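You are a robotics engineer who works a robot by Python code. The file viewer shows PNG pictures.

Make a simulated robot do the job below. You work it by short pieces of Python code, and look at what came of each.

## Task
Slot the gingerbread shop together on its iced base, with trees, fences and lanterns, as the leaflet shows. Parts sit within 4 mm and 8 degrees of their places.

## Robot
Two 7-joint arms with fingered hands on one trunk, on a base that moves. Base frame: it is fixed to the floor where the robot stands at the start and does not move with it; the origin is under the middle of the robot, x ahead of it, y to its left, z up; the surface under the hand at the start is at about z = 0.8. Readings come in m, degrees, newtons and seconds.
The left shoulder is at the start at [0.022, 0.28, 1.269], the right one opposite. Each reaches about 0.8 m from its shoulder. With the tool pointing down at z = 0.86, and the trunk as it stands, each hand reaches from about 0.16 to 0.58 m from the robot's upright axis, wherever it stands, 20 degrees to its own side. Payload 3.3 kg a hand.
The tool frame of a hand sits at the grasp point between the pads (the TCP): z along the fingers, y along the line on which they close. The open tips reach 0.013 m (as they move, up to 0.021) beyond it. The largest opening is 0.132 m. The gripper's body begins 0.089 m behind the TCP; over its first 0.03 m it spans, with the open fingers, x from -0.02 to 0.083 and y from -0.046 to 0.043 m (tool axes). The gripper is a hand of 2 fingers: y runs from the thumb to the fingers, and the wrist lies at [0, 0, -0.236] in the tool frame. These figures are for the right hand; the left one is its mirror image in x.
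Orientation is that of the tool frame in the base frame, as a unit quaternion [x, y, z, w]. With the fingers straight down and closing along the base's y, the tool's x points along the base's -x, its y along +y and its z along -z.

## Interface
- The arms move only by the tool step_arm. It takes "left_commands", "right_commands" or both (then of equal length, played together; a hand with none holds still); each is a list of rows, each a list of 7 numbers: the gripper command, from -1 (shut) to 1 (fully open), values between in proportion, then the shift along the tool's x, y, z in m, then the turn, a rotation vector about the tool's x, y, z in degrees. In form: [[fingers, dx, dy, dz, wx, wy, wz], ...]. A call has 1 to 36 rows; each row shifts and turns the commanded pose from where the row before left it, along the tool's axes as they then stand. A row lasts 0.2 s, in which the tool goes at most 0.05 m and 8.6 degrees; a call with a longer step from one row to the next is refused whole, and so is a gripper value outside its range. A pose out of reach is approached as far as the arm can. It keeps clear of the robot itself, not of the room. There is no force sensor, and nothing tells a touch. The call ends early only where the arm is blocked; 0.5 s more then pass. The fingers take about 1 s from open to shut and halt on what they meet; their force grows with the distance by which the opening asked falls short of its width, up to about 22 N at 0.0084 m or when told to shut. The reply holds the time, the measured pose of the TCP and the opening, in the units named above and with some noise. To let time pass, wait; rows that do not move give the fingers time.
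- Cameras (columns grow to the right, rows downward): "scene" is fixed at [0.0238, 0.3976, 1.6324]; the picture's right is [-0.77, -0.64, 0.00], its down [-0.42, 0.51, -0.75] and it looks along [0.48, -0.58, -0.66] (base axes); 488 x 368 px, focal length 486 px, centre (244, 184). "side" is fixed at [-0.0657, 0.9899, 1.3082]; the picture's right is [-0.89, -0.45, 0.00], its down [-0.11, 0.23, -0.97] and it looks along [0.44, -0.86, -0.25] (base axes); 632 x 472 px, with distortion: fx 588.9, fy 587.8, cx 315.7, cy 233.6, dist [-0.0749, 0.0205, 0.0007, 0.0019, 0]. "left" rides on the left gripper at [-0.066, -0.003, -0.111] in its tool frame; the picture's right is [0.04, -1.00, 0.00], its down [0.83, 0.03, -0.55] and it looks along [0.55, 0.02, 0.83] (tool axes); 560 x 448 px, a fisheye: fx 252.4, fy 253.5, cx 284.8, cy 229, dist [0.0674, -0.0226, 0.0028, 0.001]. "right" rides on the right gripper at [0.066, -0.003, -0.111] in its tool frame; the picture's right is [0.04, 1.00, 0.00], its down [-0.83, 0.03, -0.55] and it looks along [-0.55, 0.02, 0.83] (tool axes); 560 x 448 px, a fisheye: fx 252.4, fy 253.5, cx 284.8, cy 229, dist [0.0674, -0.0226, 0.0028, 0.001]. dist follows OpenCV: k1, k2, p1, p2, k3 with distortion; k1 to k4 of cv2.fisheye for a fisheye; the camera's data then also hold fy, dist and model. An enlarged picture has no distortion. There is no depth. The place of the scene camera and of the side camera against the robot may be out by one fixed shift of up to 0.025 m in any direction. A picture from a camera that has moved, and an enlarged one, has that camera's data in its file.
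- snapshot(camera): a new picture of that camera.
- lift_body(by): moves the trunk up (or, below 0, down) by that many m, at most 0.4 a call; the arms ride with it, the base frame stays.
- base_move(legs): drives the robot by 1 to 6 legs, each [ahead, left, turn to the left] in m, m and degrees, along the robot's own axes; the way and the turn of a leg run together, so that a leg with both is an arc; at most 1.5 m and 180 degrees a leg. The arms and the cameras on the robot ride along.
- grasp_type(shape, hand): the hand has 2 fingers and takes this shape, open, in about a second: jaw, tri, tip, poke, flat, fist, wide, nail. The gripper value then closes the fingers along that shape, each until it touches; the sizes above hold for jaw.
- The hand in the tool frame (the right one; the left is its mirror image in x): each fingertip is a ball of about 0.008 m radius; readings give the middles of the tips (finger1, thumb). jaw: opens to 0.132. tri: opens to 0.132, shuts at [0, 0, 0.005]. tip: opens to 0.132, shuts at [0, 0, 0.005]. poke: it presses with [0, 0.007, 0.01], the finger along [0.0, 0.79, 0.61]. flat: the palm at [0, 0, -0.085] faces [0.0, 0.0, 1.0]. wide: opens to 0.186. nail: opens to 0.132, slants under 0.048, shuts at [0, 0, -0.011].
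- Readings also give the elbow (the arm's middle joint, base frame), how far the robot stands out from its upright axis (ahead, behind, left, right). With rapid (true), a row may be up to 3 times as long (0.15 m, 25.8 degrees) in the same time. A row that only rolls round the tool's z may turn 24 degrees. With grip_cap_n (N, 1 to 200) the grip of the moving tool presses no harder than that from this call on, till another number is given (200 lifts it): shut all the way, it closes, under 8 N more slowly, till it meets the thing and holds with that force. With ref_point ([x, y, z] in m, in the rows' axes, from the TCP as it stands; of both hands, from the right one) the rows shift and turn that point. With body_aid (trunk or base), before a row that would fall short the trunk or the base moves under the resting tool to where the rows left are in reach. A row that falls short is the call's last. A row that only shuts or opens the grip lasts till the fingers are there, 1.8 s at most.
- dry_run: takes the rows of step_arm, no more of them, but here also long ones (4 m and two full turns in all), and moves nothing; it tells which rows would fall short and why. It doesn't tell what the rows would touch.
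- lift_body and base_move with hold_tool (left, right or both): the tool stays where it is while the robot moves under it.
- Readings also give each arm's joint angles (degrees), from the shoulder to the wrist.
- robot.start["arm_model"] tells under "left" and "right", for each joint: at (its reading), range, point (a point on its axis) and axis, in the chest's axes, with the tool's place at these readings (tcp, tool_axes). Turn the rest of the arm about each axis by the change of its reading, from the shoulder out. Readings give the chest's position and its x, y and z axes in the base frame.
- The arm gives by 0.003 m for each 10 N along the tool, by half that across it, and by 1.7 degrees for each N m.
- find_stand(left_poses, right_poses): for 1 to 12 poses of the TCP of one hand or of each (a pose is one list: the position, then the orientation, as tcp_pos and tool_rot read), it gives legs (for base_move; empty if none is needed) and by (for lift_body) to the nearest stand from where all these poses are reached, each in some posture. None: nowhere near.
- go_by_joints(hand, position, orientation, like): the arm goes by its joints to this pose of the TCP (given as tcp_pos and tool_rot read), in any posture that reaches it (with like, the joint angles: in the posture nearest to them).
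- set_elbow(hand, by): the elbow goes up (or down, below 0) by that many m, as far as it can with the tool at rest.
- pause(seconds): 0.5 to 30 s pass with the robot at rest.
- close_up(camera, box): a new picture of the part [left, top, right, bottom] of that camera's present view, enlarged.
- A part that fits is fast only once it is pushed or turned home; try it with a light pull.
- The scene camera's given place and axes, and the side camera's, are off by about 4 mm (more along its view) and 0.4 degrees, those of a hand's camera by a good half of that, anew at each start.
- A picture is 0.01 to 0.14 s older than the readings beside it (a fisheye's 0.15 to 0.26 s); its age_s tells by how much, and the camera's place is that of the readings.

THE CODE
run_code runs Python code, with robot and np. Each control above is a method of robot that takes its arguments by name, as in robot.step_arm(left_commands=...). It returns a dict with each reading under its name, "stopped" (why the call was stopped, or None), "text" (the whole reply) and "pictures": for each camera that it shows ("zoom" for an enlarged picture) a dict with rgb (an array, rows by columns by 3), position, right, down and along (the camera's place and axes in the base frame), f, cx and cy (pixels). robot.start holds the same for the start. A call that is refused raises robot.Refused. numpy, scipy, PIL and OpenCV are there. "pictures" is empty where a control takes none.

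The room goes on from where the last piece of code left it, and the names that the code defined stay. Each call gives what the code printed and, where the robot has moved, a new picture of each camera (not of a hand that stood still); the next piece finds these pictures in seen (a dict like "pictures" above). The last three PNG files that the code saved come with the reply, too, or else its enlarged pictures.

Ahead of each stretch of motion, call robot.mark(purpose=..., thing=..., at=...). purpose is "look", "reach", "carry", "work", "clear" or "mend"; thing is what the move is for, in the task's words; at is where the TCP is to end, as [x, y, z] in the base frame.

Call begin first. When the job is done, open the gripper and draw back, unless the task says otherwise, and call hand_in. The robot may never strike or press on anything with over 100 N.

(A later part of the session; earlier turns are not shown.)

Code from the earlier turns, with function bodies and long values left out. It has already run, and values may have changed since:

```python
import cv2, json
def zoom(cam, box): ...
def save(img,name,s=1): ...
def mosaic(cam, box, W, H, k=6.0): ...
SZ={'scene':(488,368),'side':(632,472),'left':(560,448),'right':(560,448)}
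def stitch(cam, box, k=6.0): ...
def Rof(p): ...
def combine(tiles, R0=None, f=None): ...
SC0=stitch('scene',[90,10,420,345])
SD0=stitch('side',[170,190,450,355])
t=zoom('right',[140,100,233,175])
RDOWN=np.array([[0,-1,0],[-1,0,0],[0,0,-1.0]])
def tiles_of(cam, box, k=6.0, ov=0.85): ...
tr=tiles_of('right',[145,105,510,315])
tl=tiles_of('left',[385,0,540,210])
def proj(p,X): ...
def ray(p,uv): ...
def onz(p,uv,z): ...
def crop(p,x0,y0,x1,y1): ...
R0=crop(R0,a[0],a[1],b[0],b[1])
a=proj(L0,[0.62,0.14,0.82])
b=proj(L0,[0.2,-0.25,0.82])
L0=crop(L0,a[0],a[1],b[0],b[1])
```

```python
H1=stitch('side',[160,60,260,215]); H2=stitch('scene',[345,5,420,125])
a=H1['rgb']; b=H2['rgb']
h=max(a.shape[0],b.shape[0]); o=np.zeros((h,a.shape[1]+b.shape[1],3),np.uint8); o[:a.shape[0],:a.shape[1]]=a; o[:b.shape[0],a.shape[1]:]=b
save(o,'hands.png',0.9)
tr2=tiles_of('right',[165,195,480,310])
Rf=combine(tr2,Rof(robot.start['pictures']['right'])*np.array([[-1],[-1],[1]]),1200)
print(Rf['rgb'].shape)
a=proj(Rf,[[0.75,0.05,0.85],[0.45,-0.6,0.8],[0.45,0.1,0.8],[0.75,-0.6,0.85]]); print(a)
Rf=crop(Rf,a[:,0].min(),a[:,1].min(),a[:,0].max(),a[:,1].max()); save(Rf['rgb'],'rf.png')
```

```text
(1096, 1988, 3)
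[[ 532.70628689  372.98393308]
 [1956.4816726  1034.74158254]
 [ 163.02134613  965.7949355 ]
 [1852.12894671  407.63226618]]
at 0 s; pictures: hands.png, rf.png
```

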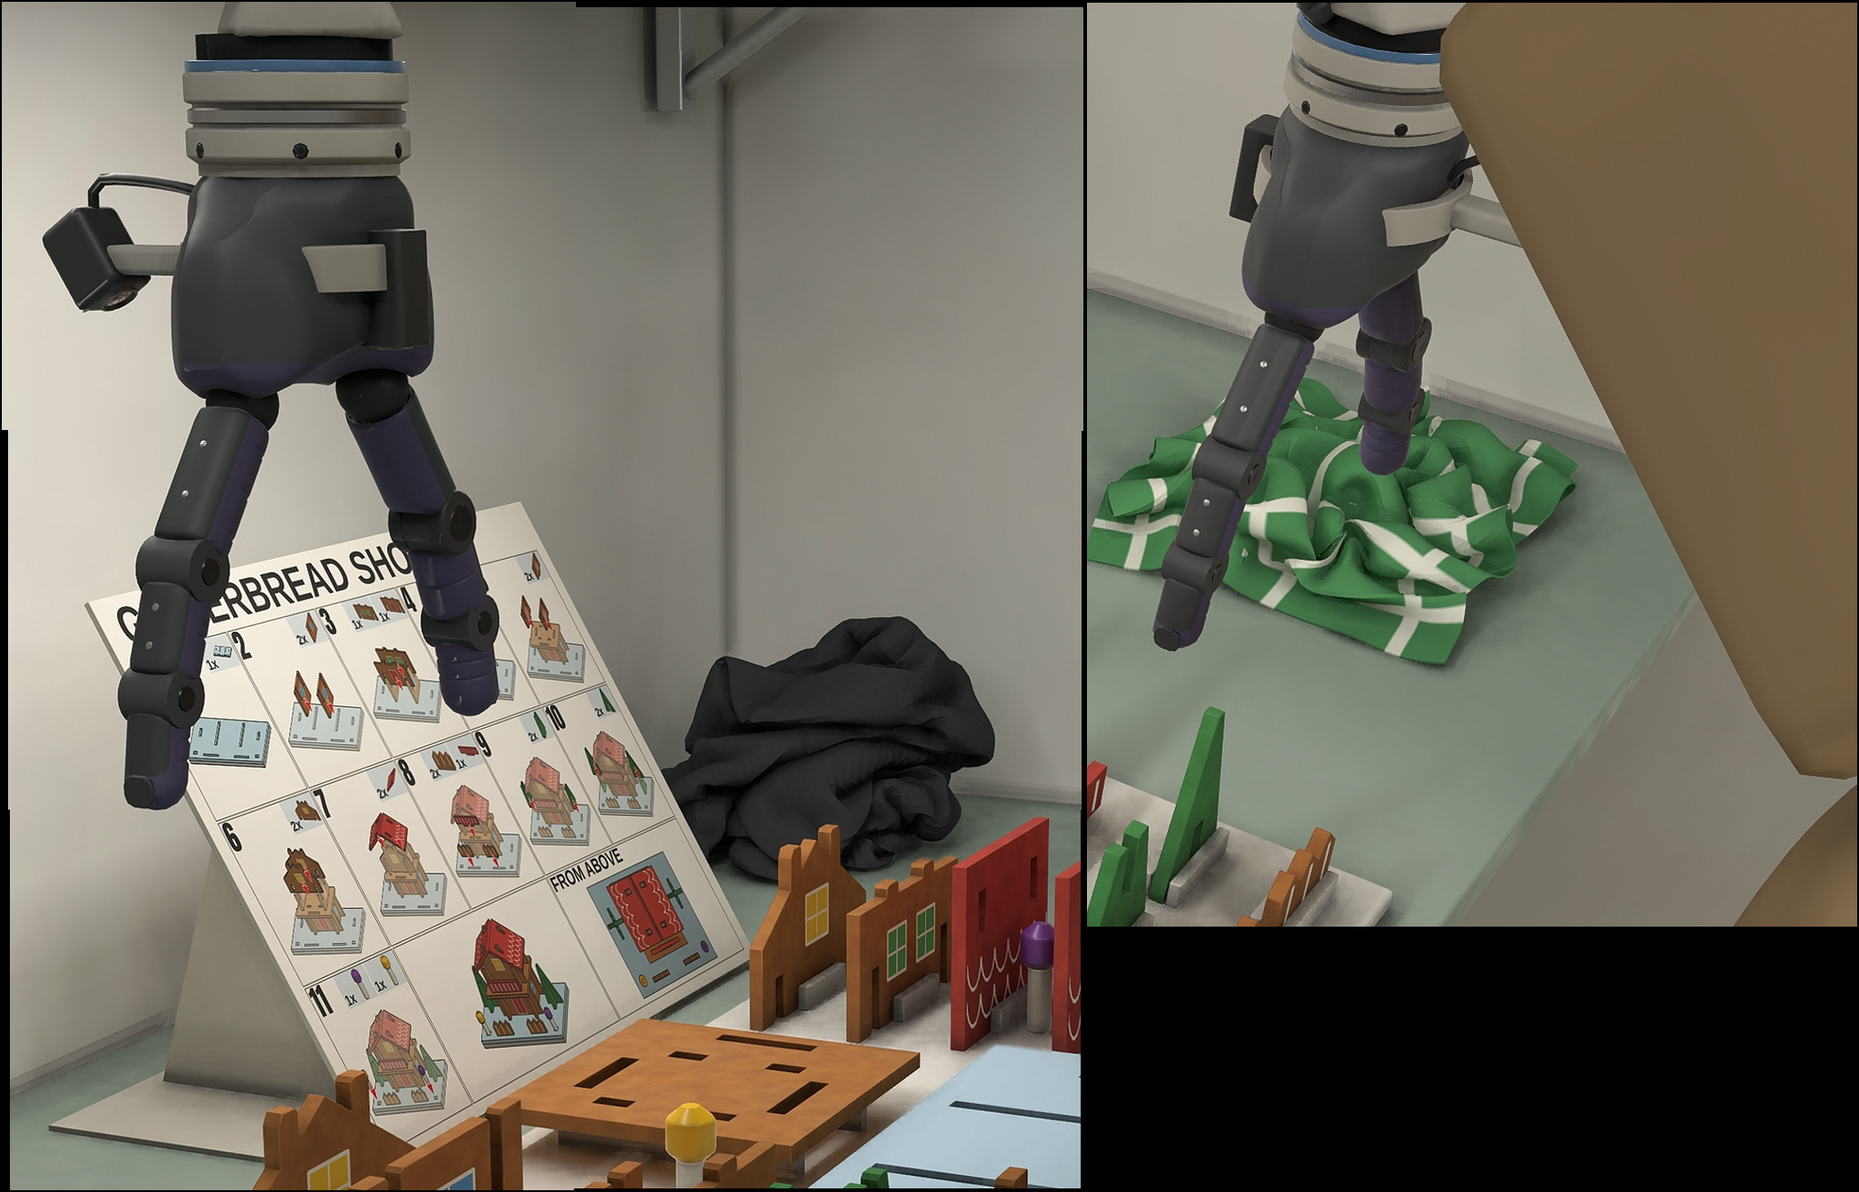

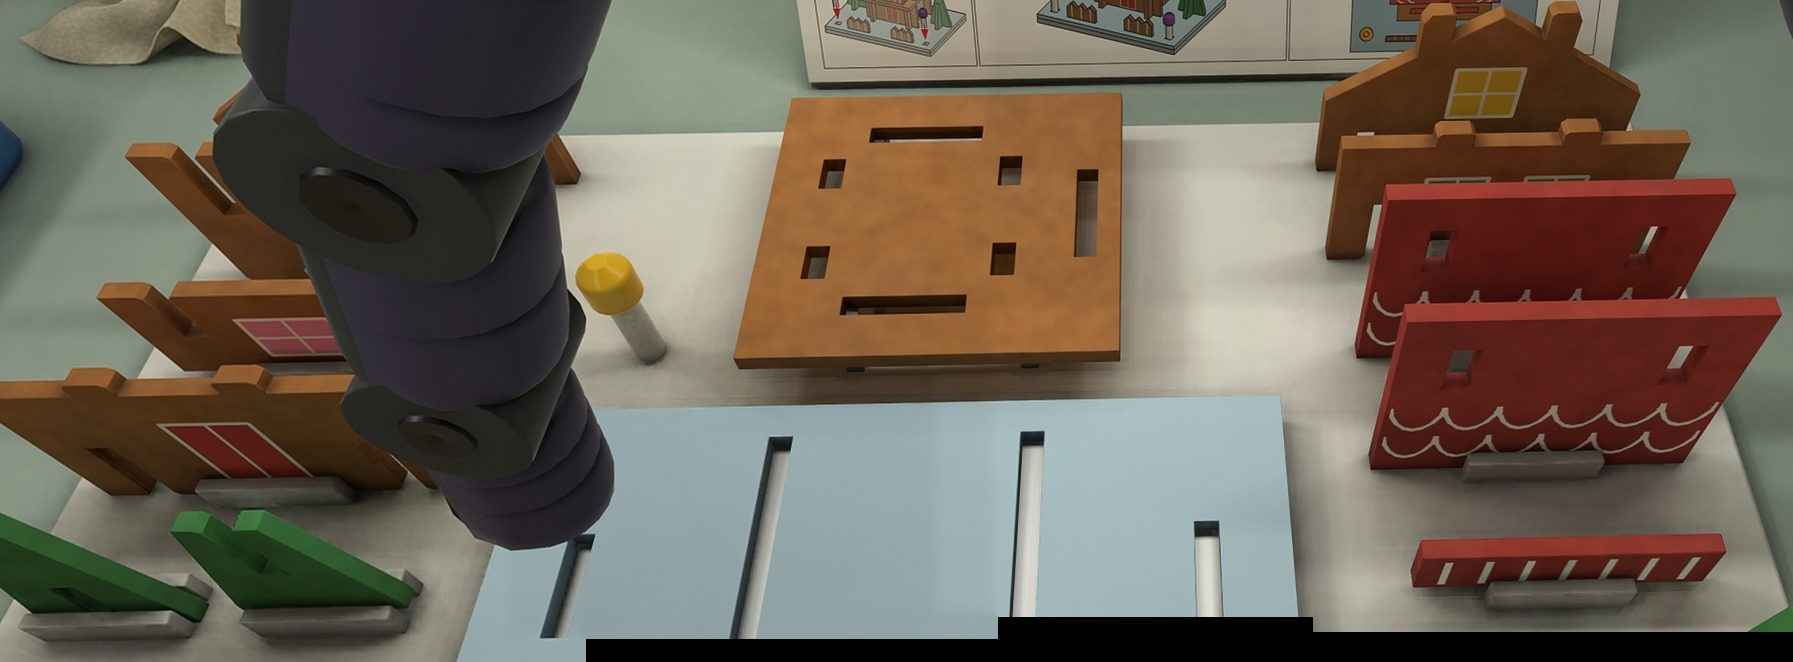

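```python
from scipy.optimize import least_squares
from scipy.spatial.transform import Rotation as Rot
def quad(n,pts): 
    return {n+'_'+k:v for k,v in zip(['BL','BR','FR','FL'],pts) if v is not None}
N=None
sc={**quad('B',[(659,882),(1107,456),(1574,666),(1171,1174)]),**quad('LW',[(847,747),(862,733),(1144,881),(1131,895)]),**quad('RW',[(996,604),(1009,591),(1283,724),(1272,737)]),
**quad('LT',[(830,906),(845,890),(940,943),(926,958)]),**quad('RT',[(1176,555),(1189,543),(1277,583),(1265,596)]),**quad('LF',[(1198,1029),(1288,920),(1310,932),(1220,1039)]),
**quad('RF',[(1373,818),(1451,723),(1471,732),(1394,827)]),**quad('LL',[(1109,1089),(1133,1061),(1168,1079),(1145,1108)]),**quad('RL',[(1456,675),(1474,654),(1506,669),(1488,690)]),
**quad('fl',[(456,558),(698,365),(989,501),(756,714)]),'yl':(617,701),'treeR':(1574,259),'treeL':(554,1095),'roof1':(1219,278),'roof1r':(1370,141),'boardFR':(1771,463)}
sc={k:(v[0]+100,v[1]+500) for k,v in sc.items()}
rr={**quad('B',[N,(1517,200),(1558,838),(671,896)]),**quad('LW',[(914,283),(942,281),(965,654),(937,656)]),**quad('RW',[(1210,264),(1238,262),(1262,635),(1234,636)]),
**quad('LT',[N,(749,419),(756,543),(728,544)]),**quad('RT',[(1420,375),(1448,373),(1455,497),(1427,498)]),**quad('LF',[(835,813),(1018,800),(1019,828),(837,840)]),
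**quad('RF',[(1202,789),(1385,777),(1386,804),(1204,816)]),**quad('LL',[(716,789),(759,786),(762,829),(719,832)]),**quad('RL',[(1456,740),(1499,737),(1502,780),(1459,783)]),'yl':(628,31),'treeR':(2080,463),'roof1':(1676,81)}
rf={**quad('fl',[(792,99),(1122,93),(1120,351),(735,359)]),'roof1r':(1781,315)}
ll={**quad('B',[(659,262),N,N,(693,841)]),**quad('LW',[(918,288),(943,287),(963,623),(937,625)]),**quad('LT',[(741,411),(766,410),(773,521),(748,523)]),**quad('LF',[(843,767),(1008,757),(1010,781),(845,792)]),
**quad('LL',[(735,745),(774,743),(776,781),(738,784)]),'yl':(861,133),'treeL':(446,547),'fl_FL':(905,207)}
sd={**quad('B',[N,(1044,378),(1514,434),(1324,669)]),**quad('LW',[N,(915,510),(1211,551),(1203,558)]),**quad('RW',[(995,445),(1003,440),(1284,477),(1277,483)]),**quad('RT',[(1139,413),(1146,408),(1236,419),(1229,424)]),
**quad('LF',[(1303,608),(1346,557),(1369,560),(1327,611)]),**quad('RF',[(1390,508),(1426,465),(1448,467),(1412,511)]),**quad('LL',[(1244,639),(1255,626),(1293,631),(1282,644)]),**quad('RL',[(1417,444),(1425,436),(1458,439),(1450,448)]),
**quad('fl',[N,(651,349),(962,388),(821,492)]),'yl':(707,446),'treeR':(1417,174),'treeL':(809,534),'roof1':(1128,192),'roof1r':(1215,136)}
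views=[(SC0,0,sc),(SD0,1,sd),(R0,2,rr),(Rf,2,rf),(L0,3,ll)]
names=sorted({k for v in views for k in v[2]}); names=[n for n in names if sum(n in v[2] for v in views)>=2]
def adj(p,c):
    q=dict(p); R=Rot.from_rotvec(c[3:6]).as_matrix()
    q['position']=p['position']+c[:3]
    for k in ('right','down','along'): q[k]=R@p[k]
    return q
def tri(obs):
    A=np.zeros((3,3));b=np.zeros(3)
    for p,uv in obs:
        d=ray(p,uv); M=np.eye(3)-np.outer(d,d); A+=M; b+=M@p['position']
    return np.linalg.solve(A,b)
X0=np.array([tri([(v[0],v[2][n]) for v in views if n in v[2]]) for n in names])
def res(x):
    C=x[:24].reshape(4,6); S=x[24:27]; X=x[27:].reshape(-1,3); r=[]
    for p,ci,o in views:
        q=adj(p,C[ci]); idx=[i for i,n in enumerate(names) if n in o]
        r.append((proj(q,X[idx])-np.array([o[names[i]] for i in idx])-0.5).ravel())
    r+= [(C[0,:3]-S)/0.003,(C[1,:3]-S)/0.003,S/0.015,C[:2,3:].ravel()/np.radians(0.3),C[2:,:3].ravel()/0.0015,C[2:,3:].ravel()/np.radians(0.2)]
    zb=X[[i for i,n in enumerate(names) if n[0] in 'BLR'],2]; r.append((zb-zb.mean())/0.0002)
    return np.concatenate(r)
s=least_squares(res,np.r_[np.zeros(27),X0.ravel()],x_scale=0.001,loss='soft_l1')
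C=s.x[:24].reshape(4,6); X=s.x[27:].reshape(-1,3); PT=dict(zip(names,X))
np.set_printoptions(precision=4,suppress=True,linewidth=170)
print(np.c_[C[:,:3]*1000,np.degrees(C[:,3:])],np.sqrt(np.mean(s.fun**2)))
cen=np.mean([PT['B_'+k] for k in ['BL','BR','FR','FL']],0)
d=PT['B_BL']-PT['B_BR']+PT['B_FL']-PT['B_FR']; yaw=np.arctan2(-d[0],d[1]); print(cen,np.degrees(yaw))
Rk=Rot.from_euler('z',yaw).as_matrix()
for n in names: print(n,np.round((PT[n]-cen)@Rk*1000,1))
```

```text
[[ -6.9376   5.7592 -26.2368  -0.4035  -0.243    0.5024]
 [ -5.4775   6.8923 -23.4022   0.0596   0.0921  -0.2486]
 [ -0.4982   0.1858  -1.5589  -0.0521   0.2205  -0.0403]
 [  0.5656  -0.2449   2.0415   0.0206   0.003    0.2617]] 0.5976453052146884
[ 0.4253 -0.2604  0.8265] 3.7670299461648757
B_BL [107.7 150.   -0. ]
B_BR [ 107.8 -150.6    0. ]
B_FL [-107.7  150.6    0. ]
B_FR [-107.8 -150.    -0. ]
LF_BL [-83.5  93.3   0. ]
LF_BR [-83.3  31.5  -0.1]
LF_FL [-92.5  93.1   0.1]
LF_FR [-92.5  31.6  -0. ]
LL_BL [-72.7 132.9   0. ]
LL_BR [-72.8 118.3   0. ]
LL_FL [-87.1 132.8   0.1]
LL_FR [-87.  118.3   0.1]
LT_BL [ 51.  122.9   0. ]
LT_BR [ 51.1 113.5  -0. ]
LT_FL [  9.5 123.    0.1]
LT_FR [  9.5 113.7   0. ]
LW_BL [93.1 54.6  0.1]
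LW_BR [92.9 45.1  0. ]
LW_FL [-32.7  55.1   0.1]
LW_FR [-32.7  45.8   0. ]
RF_BL [-83.8 -31.    0.1]
RF_BR [-83.6 -93.   -0. ]
RF_FL [-92.7 -31.2   0.1]
RF_FR [-92.6 -92.9   0.1]
RL_BL [ -72.9 -117.9    0.1]
RL_BR [ -72.9 -132.5    0. ]
RL_FL [ -87.2 -117.9    0.1]
RL_FR [ -87.2 -132.5    0.1]
RT_BL [  51.  -113.9    0.1]
RT_BR [  50.9 -123.4    0. ]
RT_FL [   9.5 -113.6    0.1]
RT_FR [   9.3 -123.1    0.1]
RW_BL [ 93.  -45.7   0.1]
RW_BR [ 93.  -55.2   0.1]
RW_FL [-32.7 -45.4   0. ]
RW_FR [-32.8 -54.6  -0.1]
fl_BL [275.1  70.6  11.4]
fl_BR [276.  -85.9  11.5]
fl_FL [123.6  70.3  11.3]
fl_FR [123.9 -85.6  11.2]
roof1 [  82.3 -186.4   81.6]
roof1r [  82.3 -315.    81.1]
treeL [ 30.6 290.8  77.3]
treeR [ -25.8 -291.1   77.3]
yl [149.5 119.2  41.8]
at 0 s; pictures: none, as the robot has not moved
```

```python
CAL={'scene':C[0].copy(),'side':C[1].copy()}
SC=adj(SC0,C[0]); SD=adj(SD0,C[1]); RR=adj(R0,C[2]); RF=adj(Rf,C[2]); LL=adj(L0,C[3])
KC=cen.copy(); KYAW=yaw
def k2w(P): return np.asarray(P,float)/1000@Rot.from_euler('z',KYAW).as_matrix().T+KC
def w2k(P): return (np.asarray(P,float)-KC)@Rot.from_euler('z',KYAW).as_matrix()*1000
def S_(u,v): return (SC,(u+100-.5,v+500-.5))
def D_(u,v): return (SD,(u-.5,v-.5))
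def T_(*o): return np.round(w2k(tri(o)),1)
print('roof1 bl',T_(S_(1199,465),(RR,(1622,298)),D_(1125,386)))
print('roof2 bl',T_(S_(1089,416),(RR,(1612,139)),D_(1011,384)))
print('back bl',T_(S_(973,378),(RF,(1327,259)),D_(895,374)))
print('gableR bl',T_(S_(870,333),(RF,(1316,171)),D_(787,361)))
def Z_(o,z): return np.round(w2k(onz(o[0],o[1],KC[2]+z/1000)),1)
for n,uv in dict(gable=(198,733),blue=(352,745),door=(625,811),tree=(785,832),blue2=(948,851)).items(): print(n,Z_(D_(*uv),-16))
print('pink',T_(D_(493,754),(LL,(205,208))),'pink2',T_(D_(1112,862),(RR,(246,866))))
print('rail',T_(S_(1326,492),(RR,(1662,447)),D_(1247,391)))
print('purple',T_(S_(1201,275),D_(1094,243)))
```

```text
roof1 bl [  81.1 -185.1  -12. ]
roof2 bl [ 138.9 -187.2  -16.5]
back bl [ 194.7 -179.   -15.9]
gableR bl [ 250.8 -178.7  -16. ]
gable [251.7 323.6 -16. ]
blue [196.1 311.9 -16. ]
door [ 82.9 325.3 -16. ]
tree [ 26.8 320.  -16. ]
blue2 [-28. 313. -16.]
pink [139.3 312.7  -9.6] pink2 [-83.8 307.1 -13.1]
rail [  26.4 -195.8   -9.1]
purple [ 115.3 -233.1   43.5]
at 0 s; pictures: none, as the robot has not moved
```

```python
def ortho(p,O,U,V,ur,vr,s=6,grid=10,label=None):
    # O,U,V in kit mm; picture: u to the right, v up
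    us=np.arange(ur[0],ur[1],1/s)+0.5/s; vs=np.arange(vr[1],vr[0],-1/s)-0.5/s
    P=np.array(O,float)+us[None,:,None]*np.array(U,float)+vs[:,None,None]*np.array(V,float)
    uv=proj(p,k2w(P)).astype(np.float32)-0.5
    im=cv2.remap(p['rgb'],uv[...,0],uv[...,1],cv2.INTER_CUBIC)
    im=(255*(im/255.)**0.75).astype(np.uint8)
    if grid:
        ov=im.copy()
        for u in np.arange(np.ceil(ur[0]/grid)*grid,ur[1],grid):
            x=int((u-ur[0])*s); cv2.line(ov,(x,0),(x,im.shape[0]),(0,255,255),1); cv2.putText(im,str(int(u)),(x+2,12),0,0.4,(0,0,255),1);cv2.putText(ov,str(int(u)),(x+2,12),0,0.4,(0,0,255),1)
        for v in np.arange(np.ceil(vr[0]/grid)*grid,vr[1],grid):
            y=int((vr[1]-v)*s); cv2.line(ov,(0,y),(im.shape[1],y),(0,255,255),1); cv2.putText(im,str(int(v)),(2,y-2),0,0.4,(0,0,255),1);cv2.putText(ov,str(int(v)),(2,y-2),0,0.4,(0,0,255),1)
        im=cv2.addWeighted(im,0.65,ov,0.35,0)
    if label: cv2.putText(im,label,(30,35),0,0.7,(255,0,255),2)
    return im
def sheet(ims,cols):
    h=max(i.shape[0] for i in ims); w=max(i.shape[1] for i in ims); rows=-(-len(ims)//cols)
    o=np.zeros((rows*h,cols*w,3),np.uint8)
    for k,i in enumerate(ims): o[k//cols*h:k//cols*h+i.shape[0],k%cols*w:k%cols*w+i.shape[1]]=i
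    return o
def face(p,X,Yc,lab,w=80,h=105): return ortho(p,[X,Yc,-16],[0,-1,0],[0,0,1],(-w,w),(-5,h),5.5,label=lab)
save(sheet([face(SC,251,-251,'gableR'),face(RF,251,-251,'gableR'),face(SC,83,251,'door'),face(SD,83,251,'door'),face(SC,82,-251,'roof1'),face(RR,82,-251,'roof1')],2),'f1.png')
save(sheet([face(SC,-28,251,'blue2'),face(SD,-28,251,'blue2'),face(SC,-84,251,'pink2'),face(SD,-84,251,'pink2'),face(SC,27,251,'treesL'),face(SD,27,251,'treesL')],2),'f2.png')
```

```text
at 0 s; pictures: f1.png, f2.png
```

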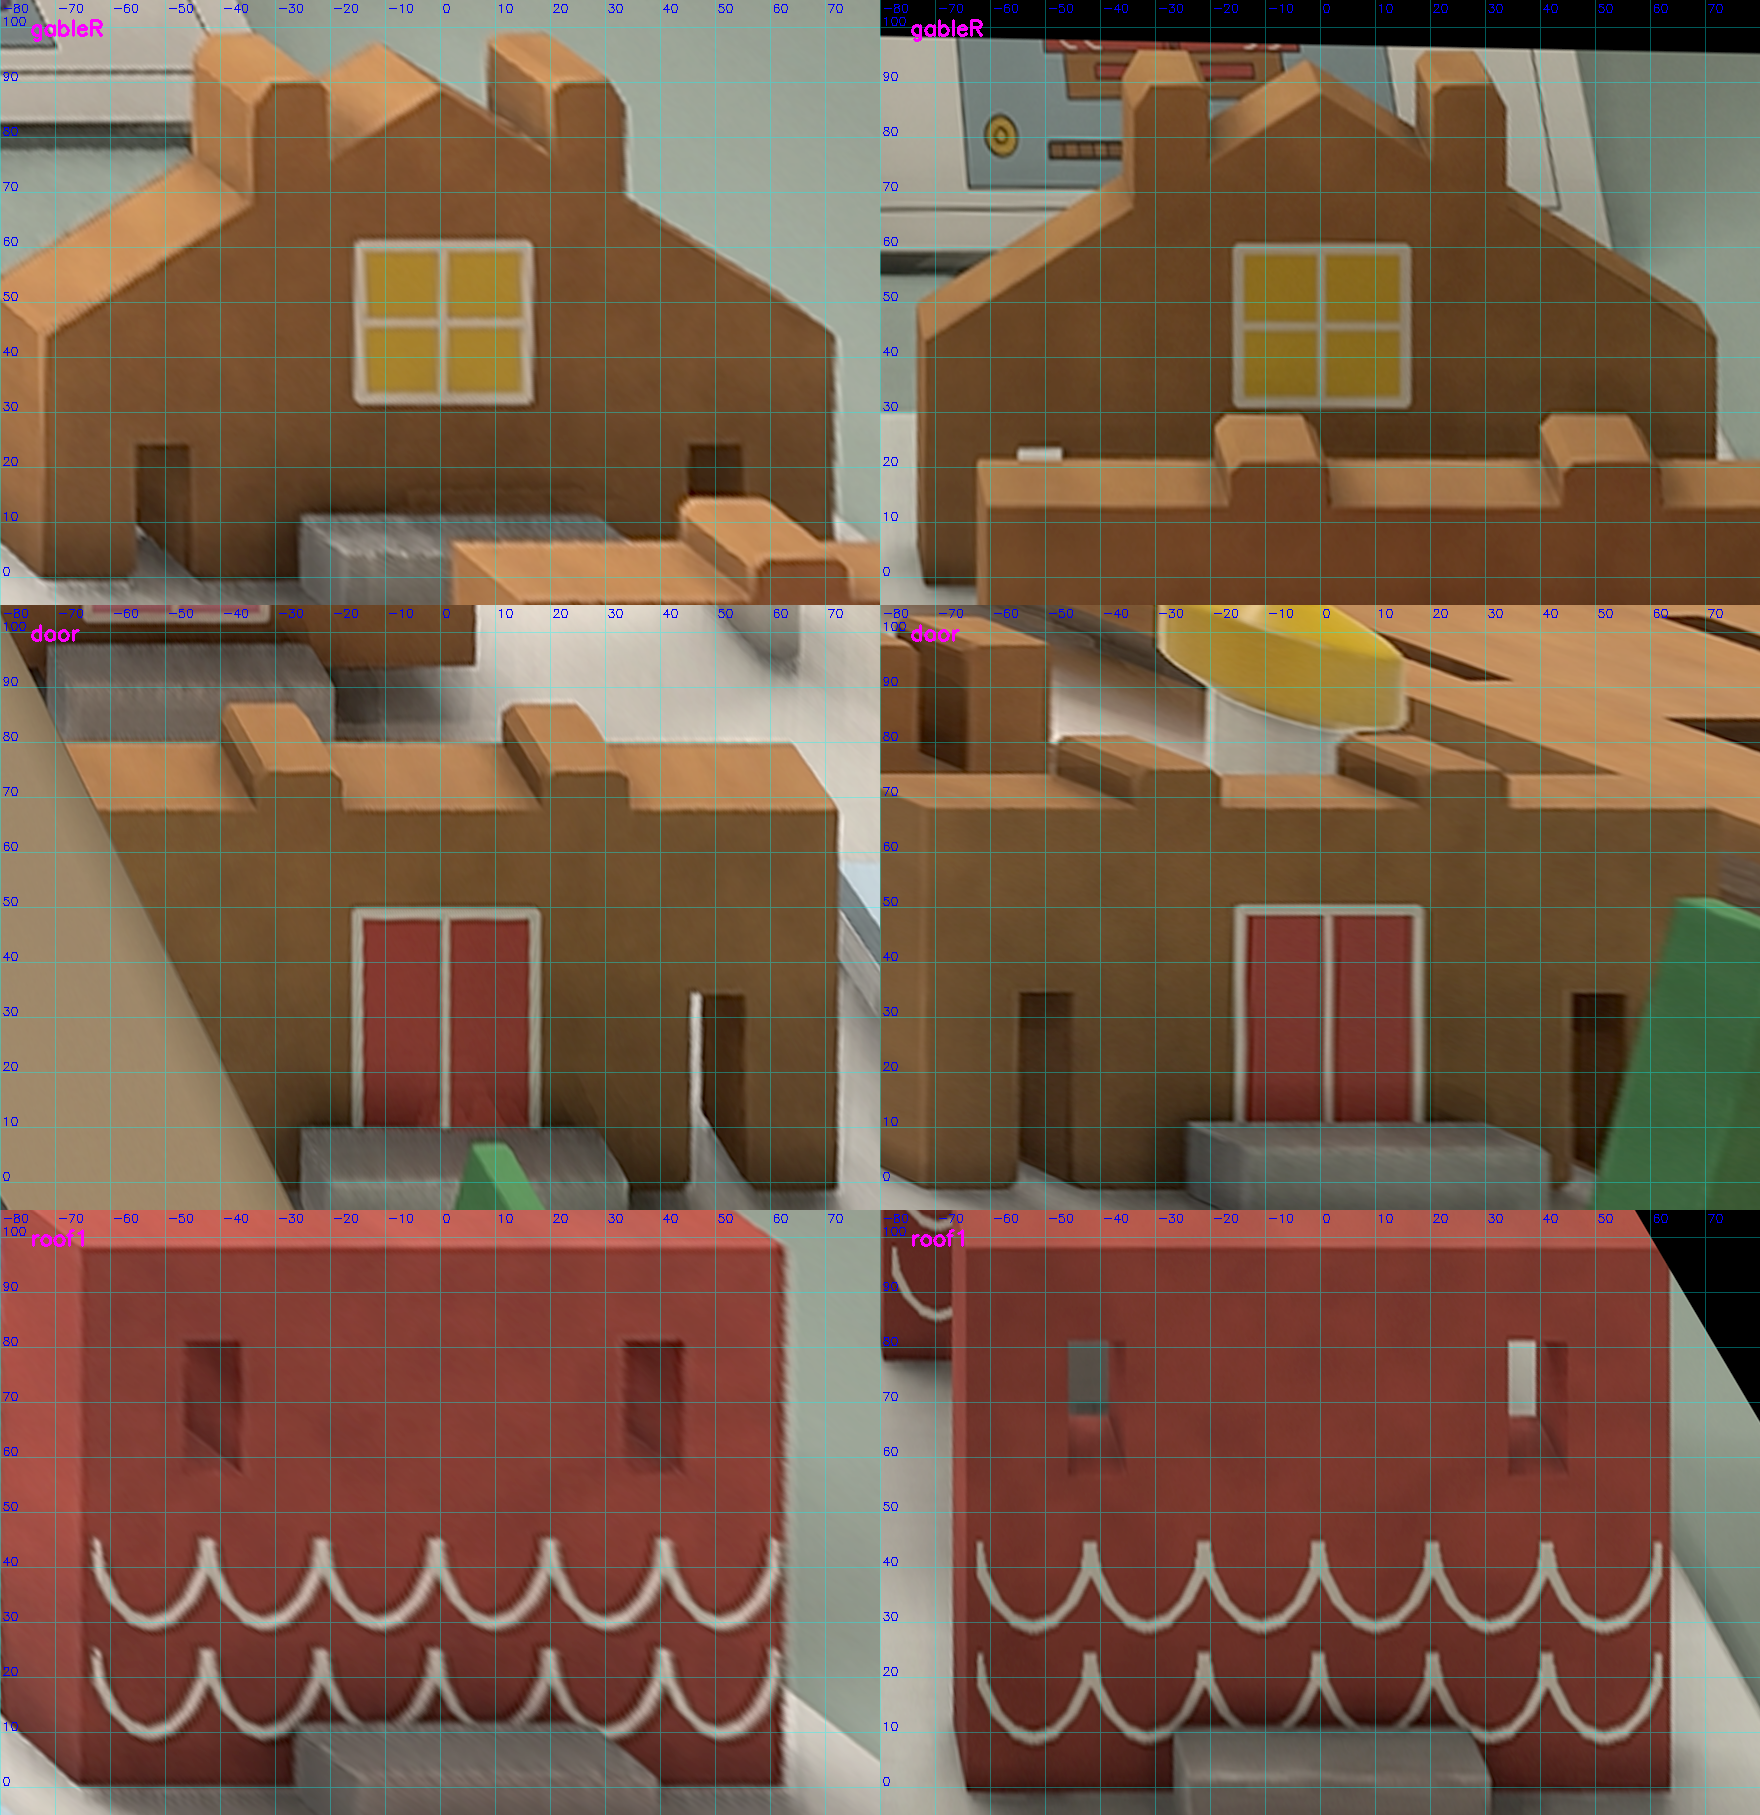

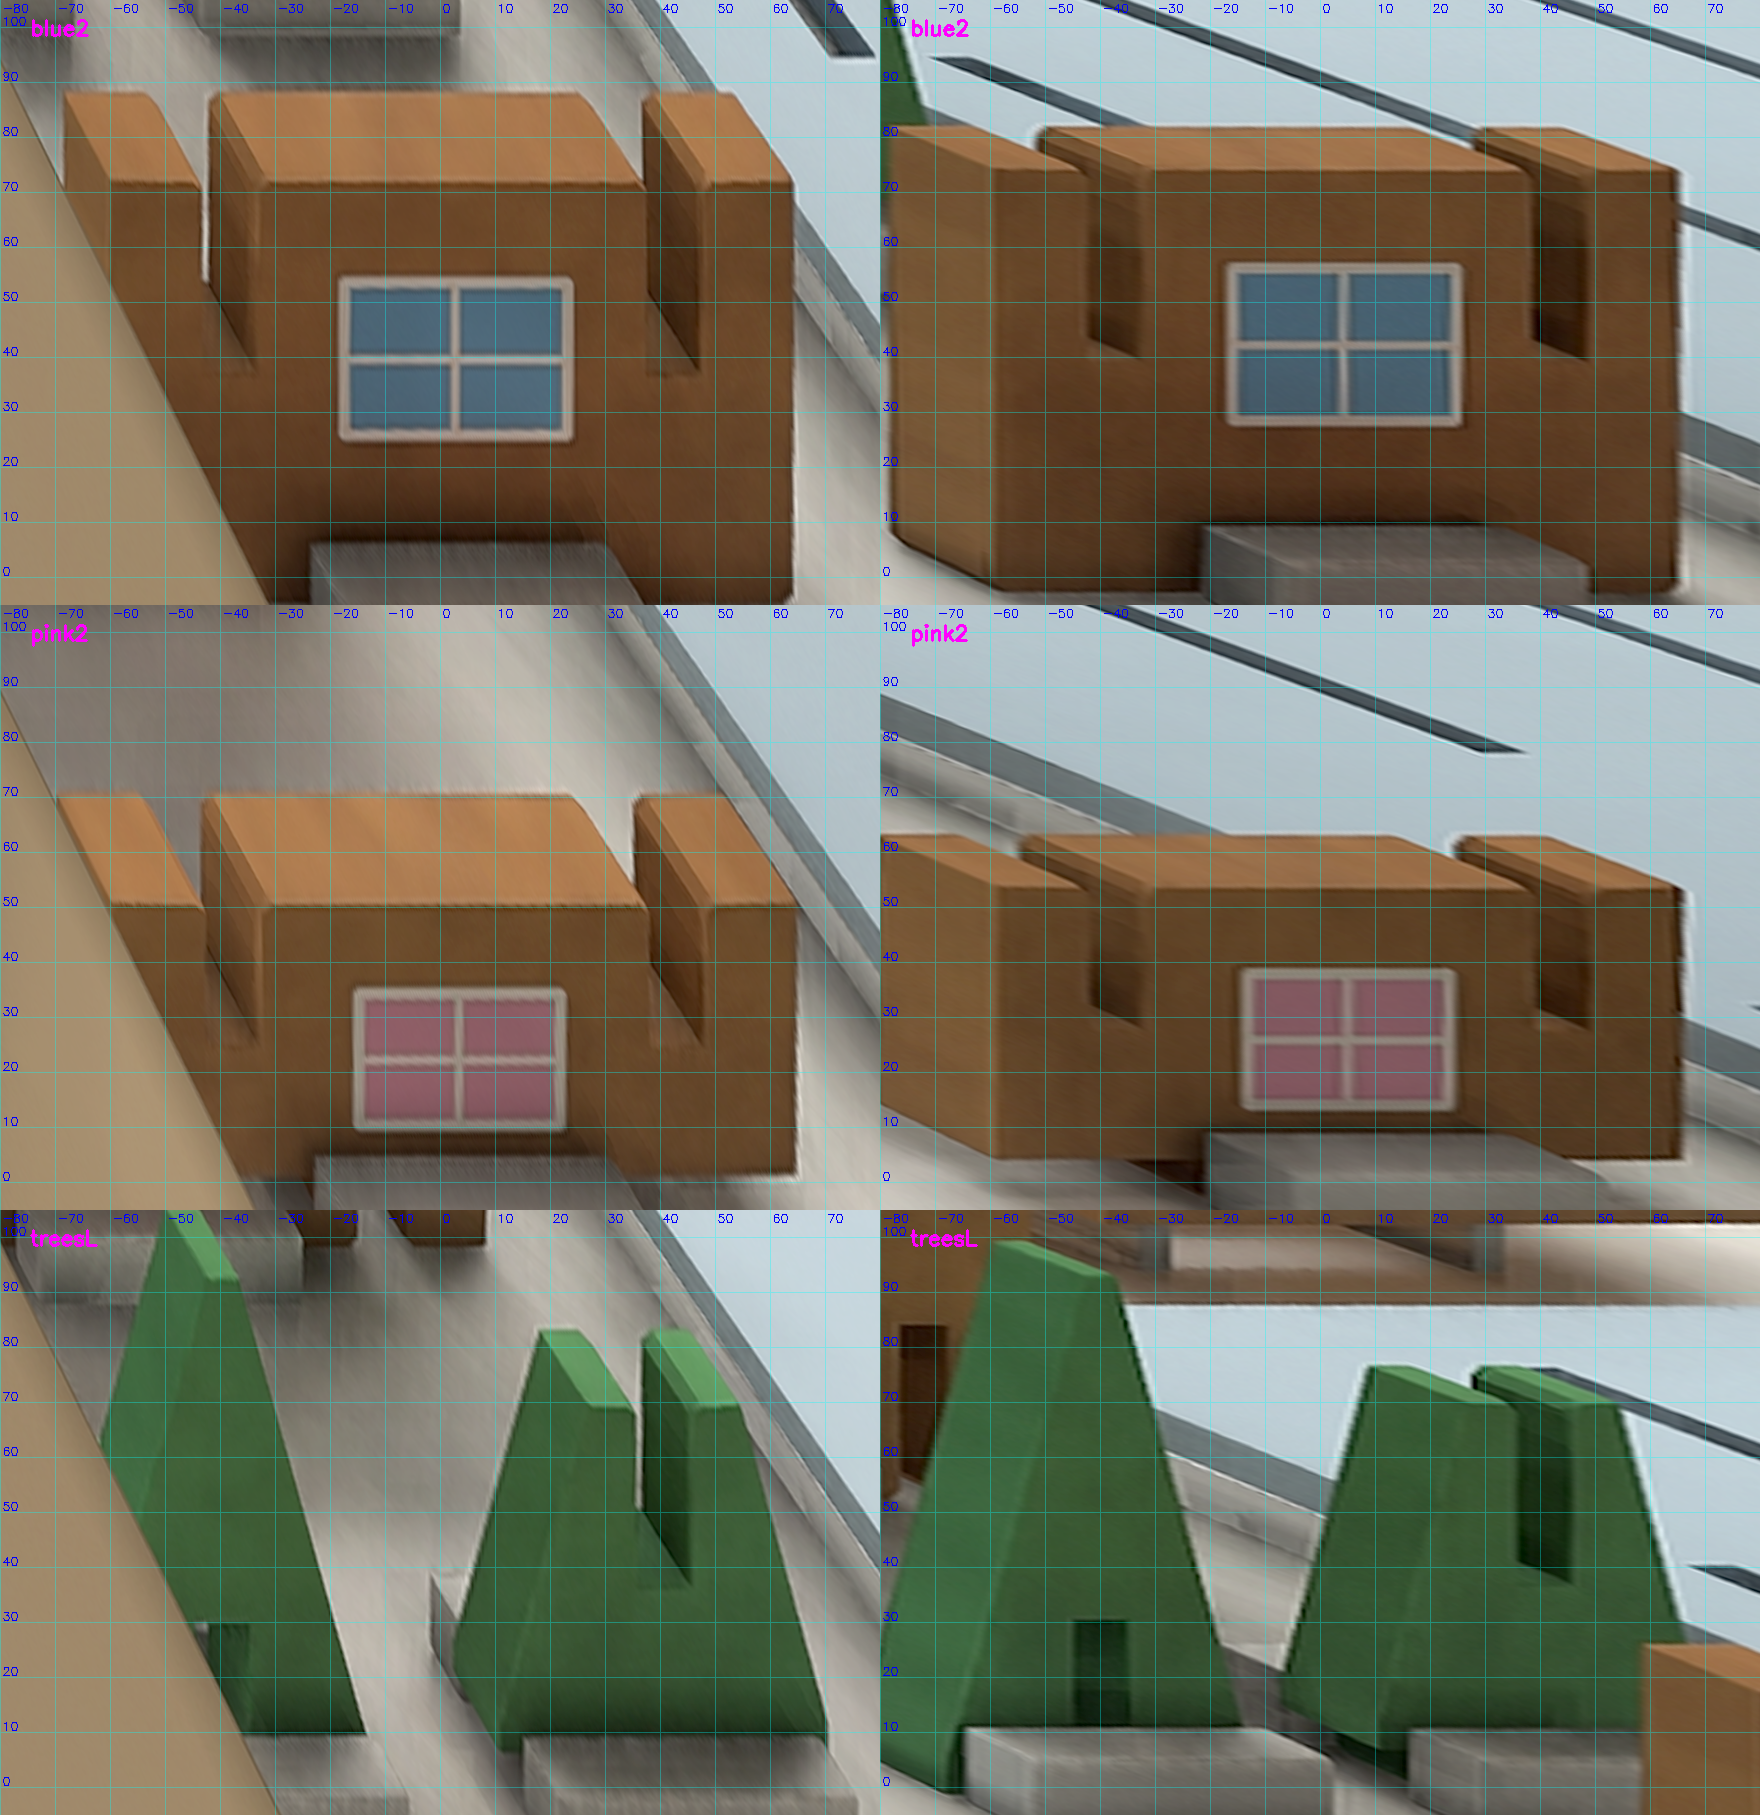

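```python
def face2(p,X,Yc,lab,w=80,h=50): return ortho(p,[X,Yc,-16],[0,-1,0],[0,0,1],(-w,w),(-5,h),5.5,label=lab)
save(sheet([face2(SC,26.5,-251,'rail'),face2(SD,26.5,-251,'rail'),face2(SC,-85.5,-251,'fence'),face2(SD,-85.5,-251,'fence'),face2(RR,26.5,-251,'rail'),face2(SD,138.5,251,'pink')],2),'f1.png')
a=ortho(SC,[200,-8,11.3],[0,-1,0],[1,0,0],(-85,85),(-85,85),5.5,label='floor');b=ortho(RF,[200,-8,11.3],[0,-1,0],[1,0,0],(-85,85),(-85,85),5.5,label='floor')
save(sheet([a,b],2),'f2.png')
def billboard(p,P,lab):
    d=np.array(P)-w2k(p['position']); d[2]=0; d/=np.linalg.norm(d); U=[d[1],-d[0],0]
    return ortho(p,[P[0],P[1],-16],U,[0,0,1],(-25,25),(-8,70),6,label=lab)
save(sheet([billboard(SC,[149.5,119.2,0],'y'),billboard(SD,[149.5,119.2,0],'y'),billboard(SD,[115.3,-233,0],'p'),billboard(SC,[115.3,-233,0],'p')],4),'f3.png')
```

```text
at 0 s; pictures: f1.png, f2.png, f3.png
```

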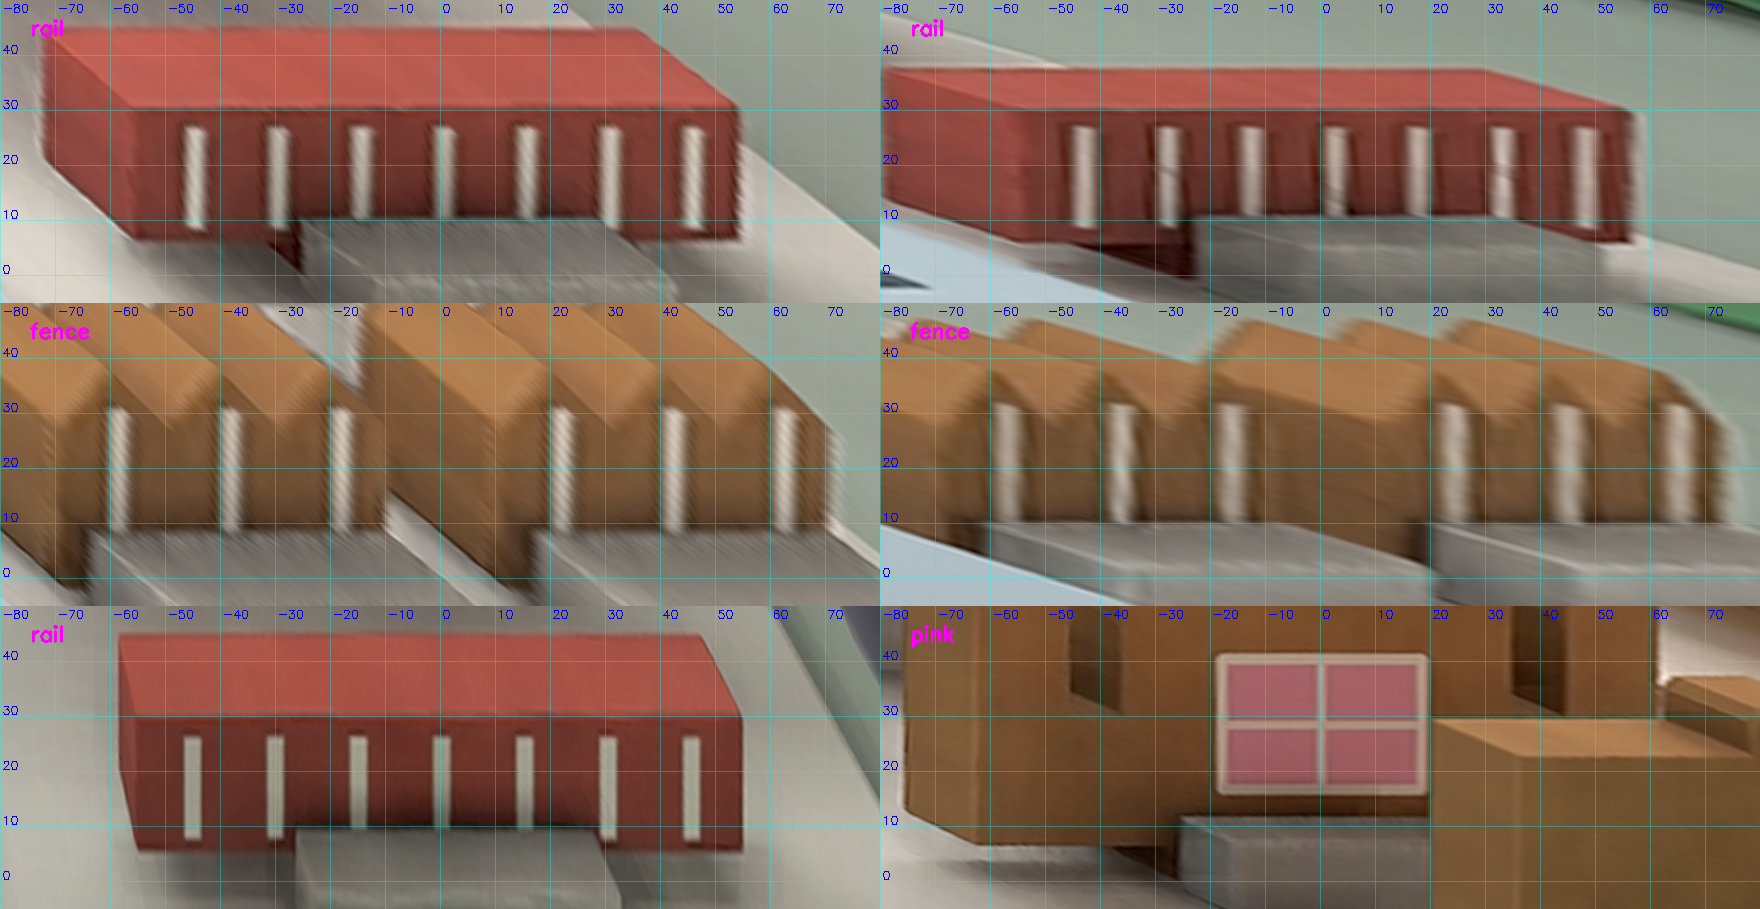

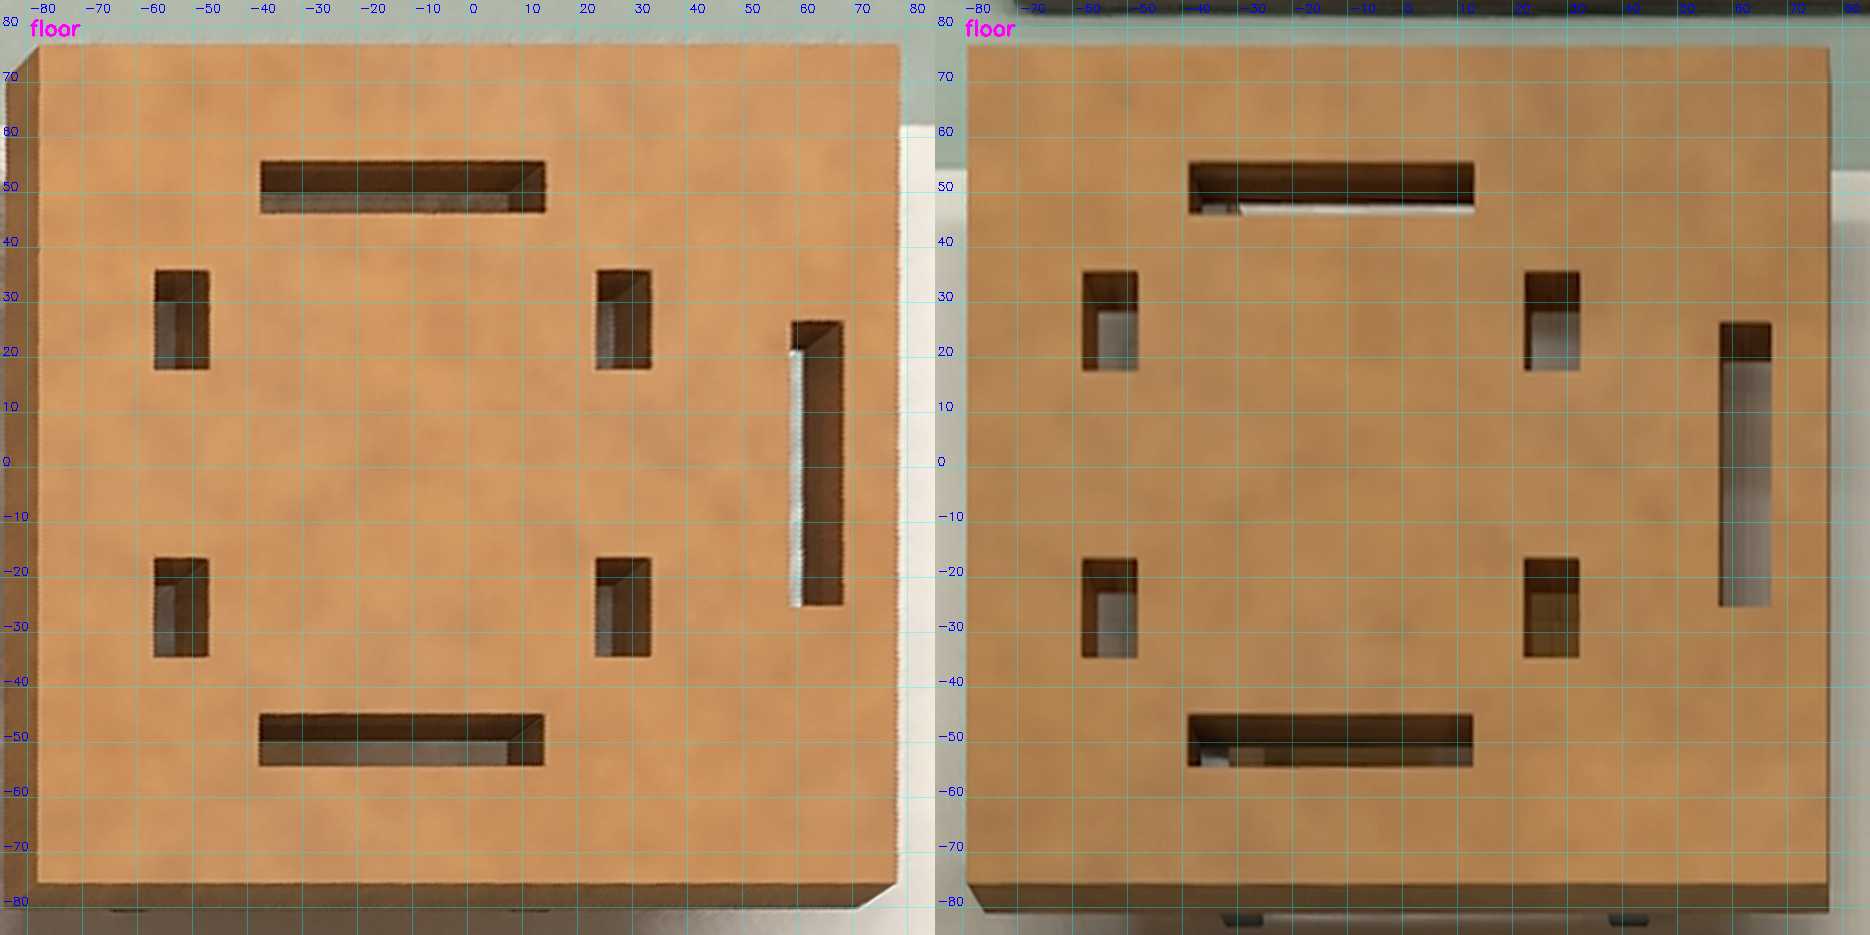

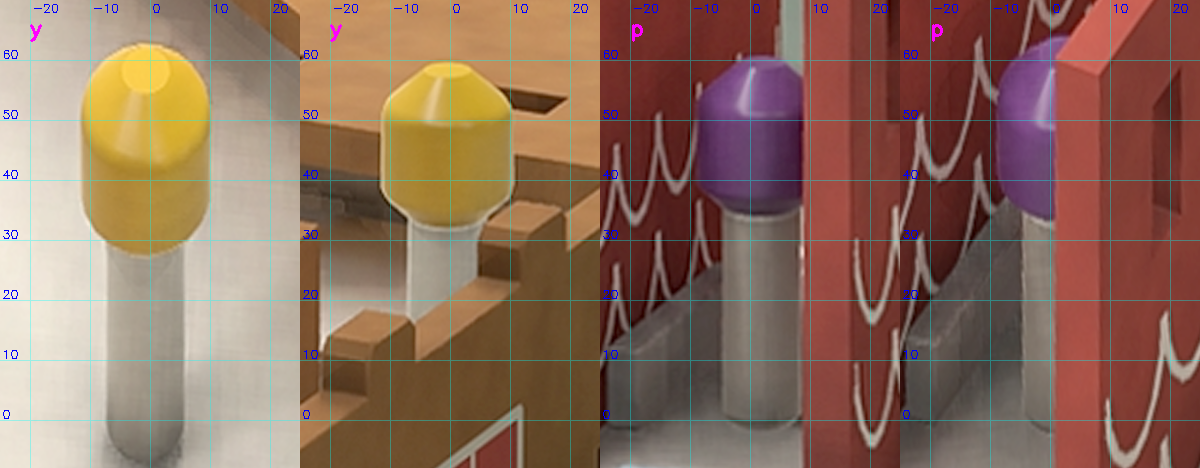

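```python
z1=zoom('right',[280,0,520,130]); z2=zoom('left',[280,150,520,400]); z3=zoom('side',[300,200,632,472])
o=sheet([combine([z1],RDOWN,600)['rgb'][:700,:900],combine([z2],RDOWN,500)['rgb'][:700,:900],z3['rgb']],2); save(o,'f1.png')
for i in range(4):
    r=robot.snapshot(camera='right'); print({k:v for k,v in r.items() if k not in('pictures',)}, r['pictures']['right']['position'], r['pictures']['right']['along'])
```

```text
{'stopped': None, 'text': 'taken', 'taken': ''} [ 0.2685 -0.3762  1.2345] [ 0.5526  0.0237 -0.8331]
{'stopped': None, 'text': 'taken', 'taken': ''} [ 0.2685 -0.3762  1.2345] [ 0.5526  0.0237 -0.8331]
{'stopped': None, 'text': 'taken', 'taken': ''} [ 0.2685 -0.3762  1.2345] [ 0.5526  0.0237 -0.8331]
{'stopped': None, 'text': 'taken', 'taken': ''} [ 0.2685 -0.3762  1.2345] [ 0.5526  0.0237 -0.8331]
at 0 s; pictures: f1.png
```

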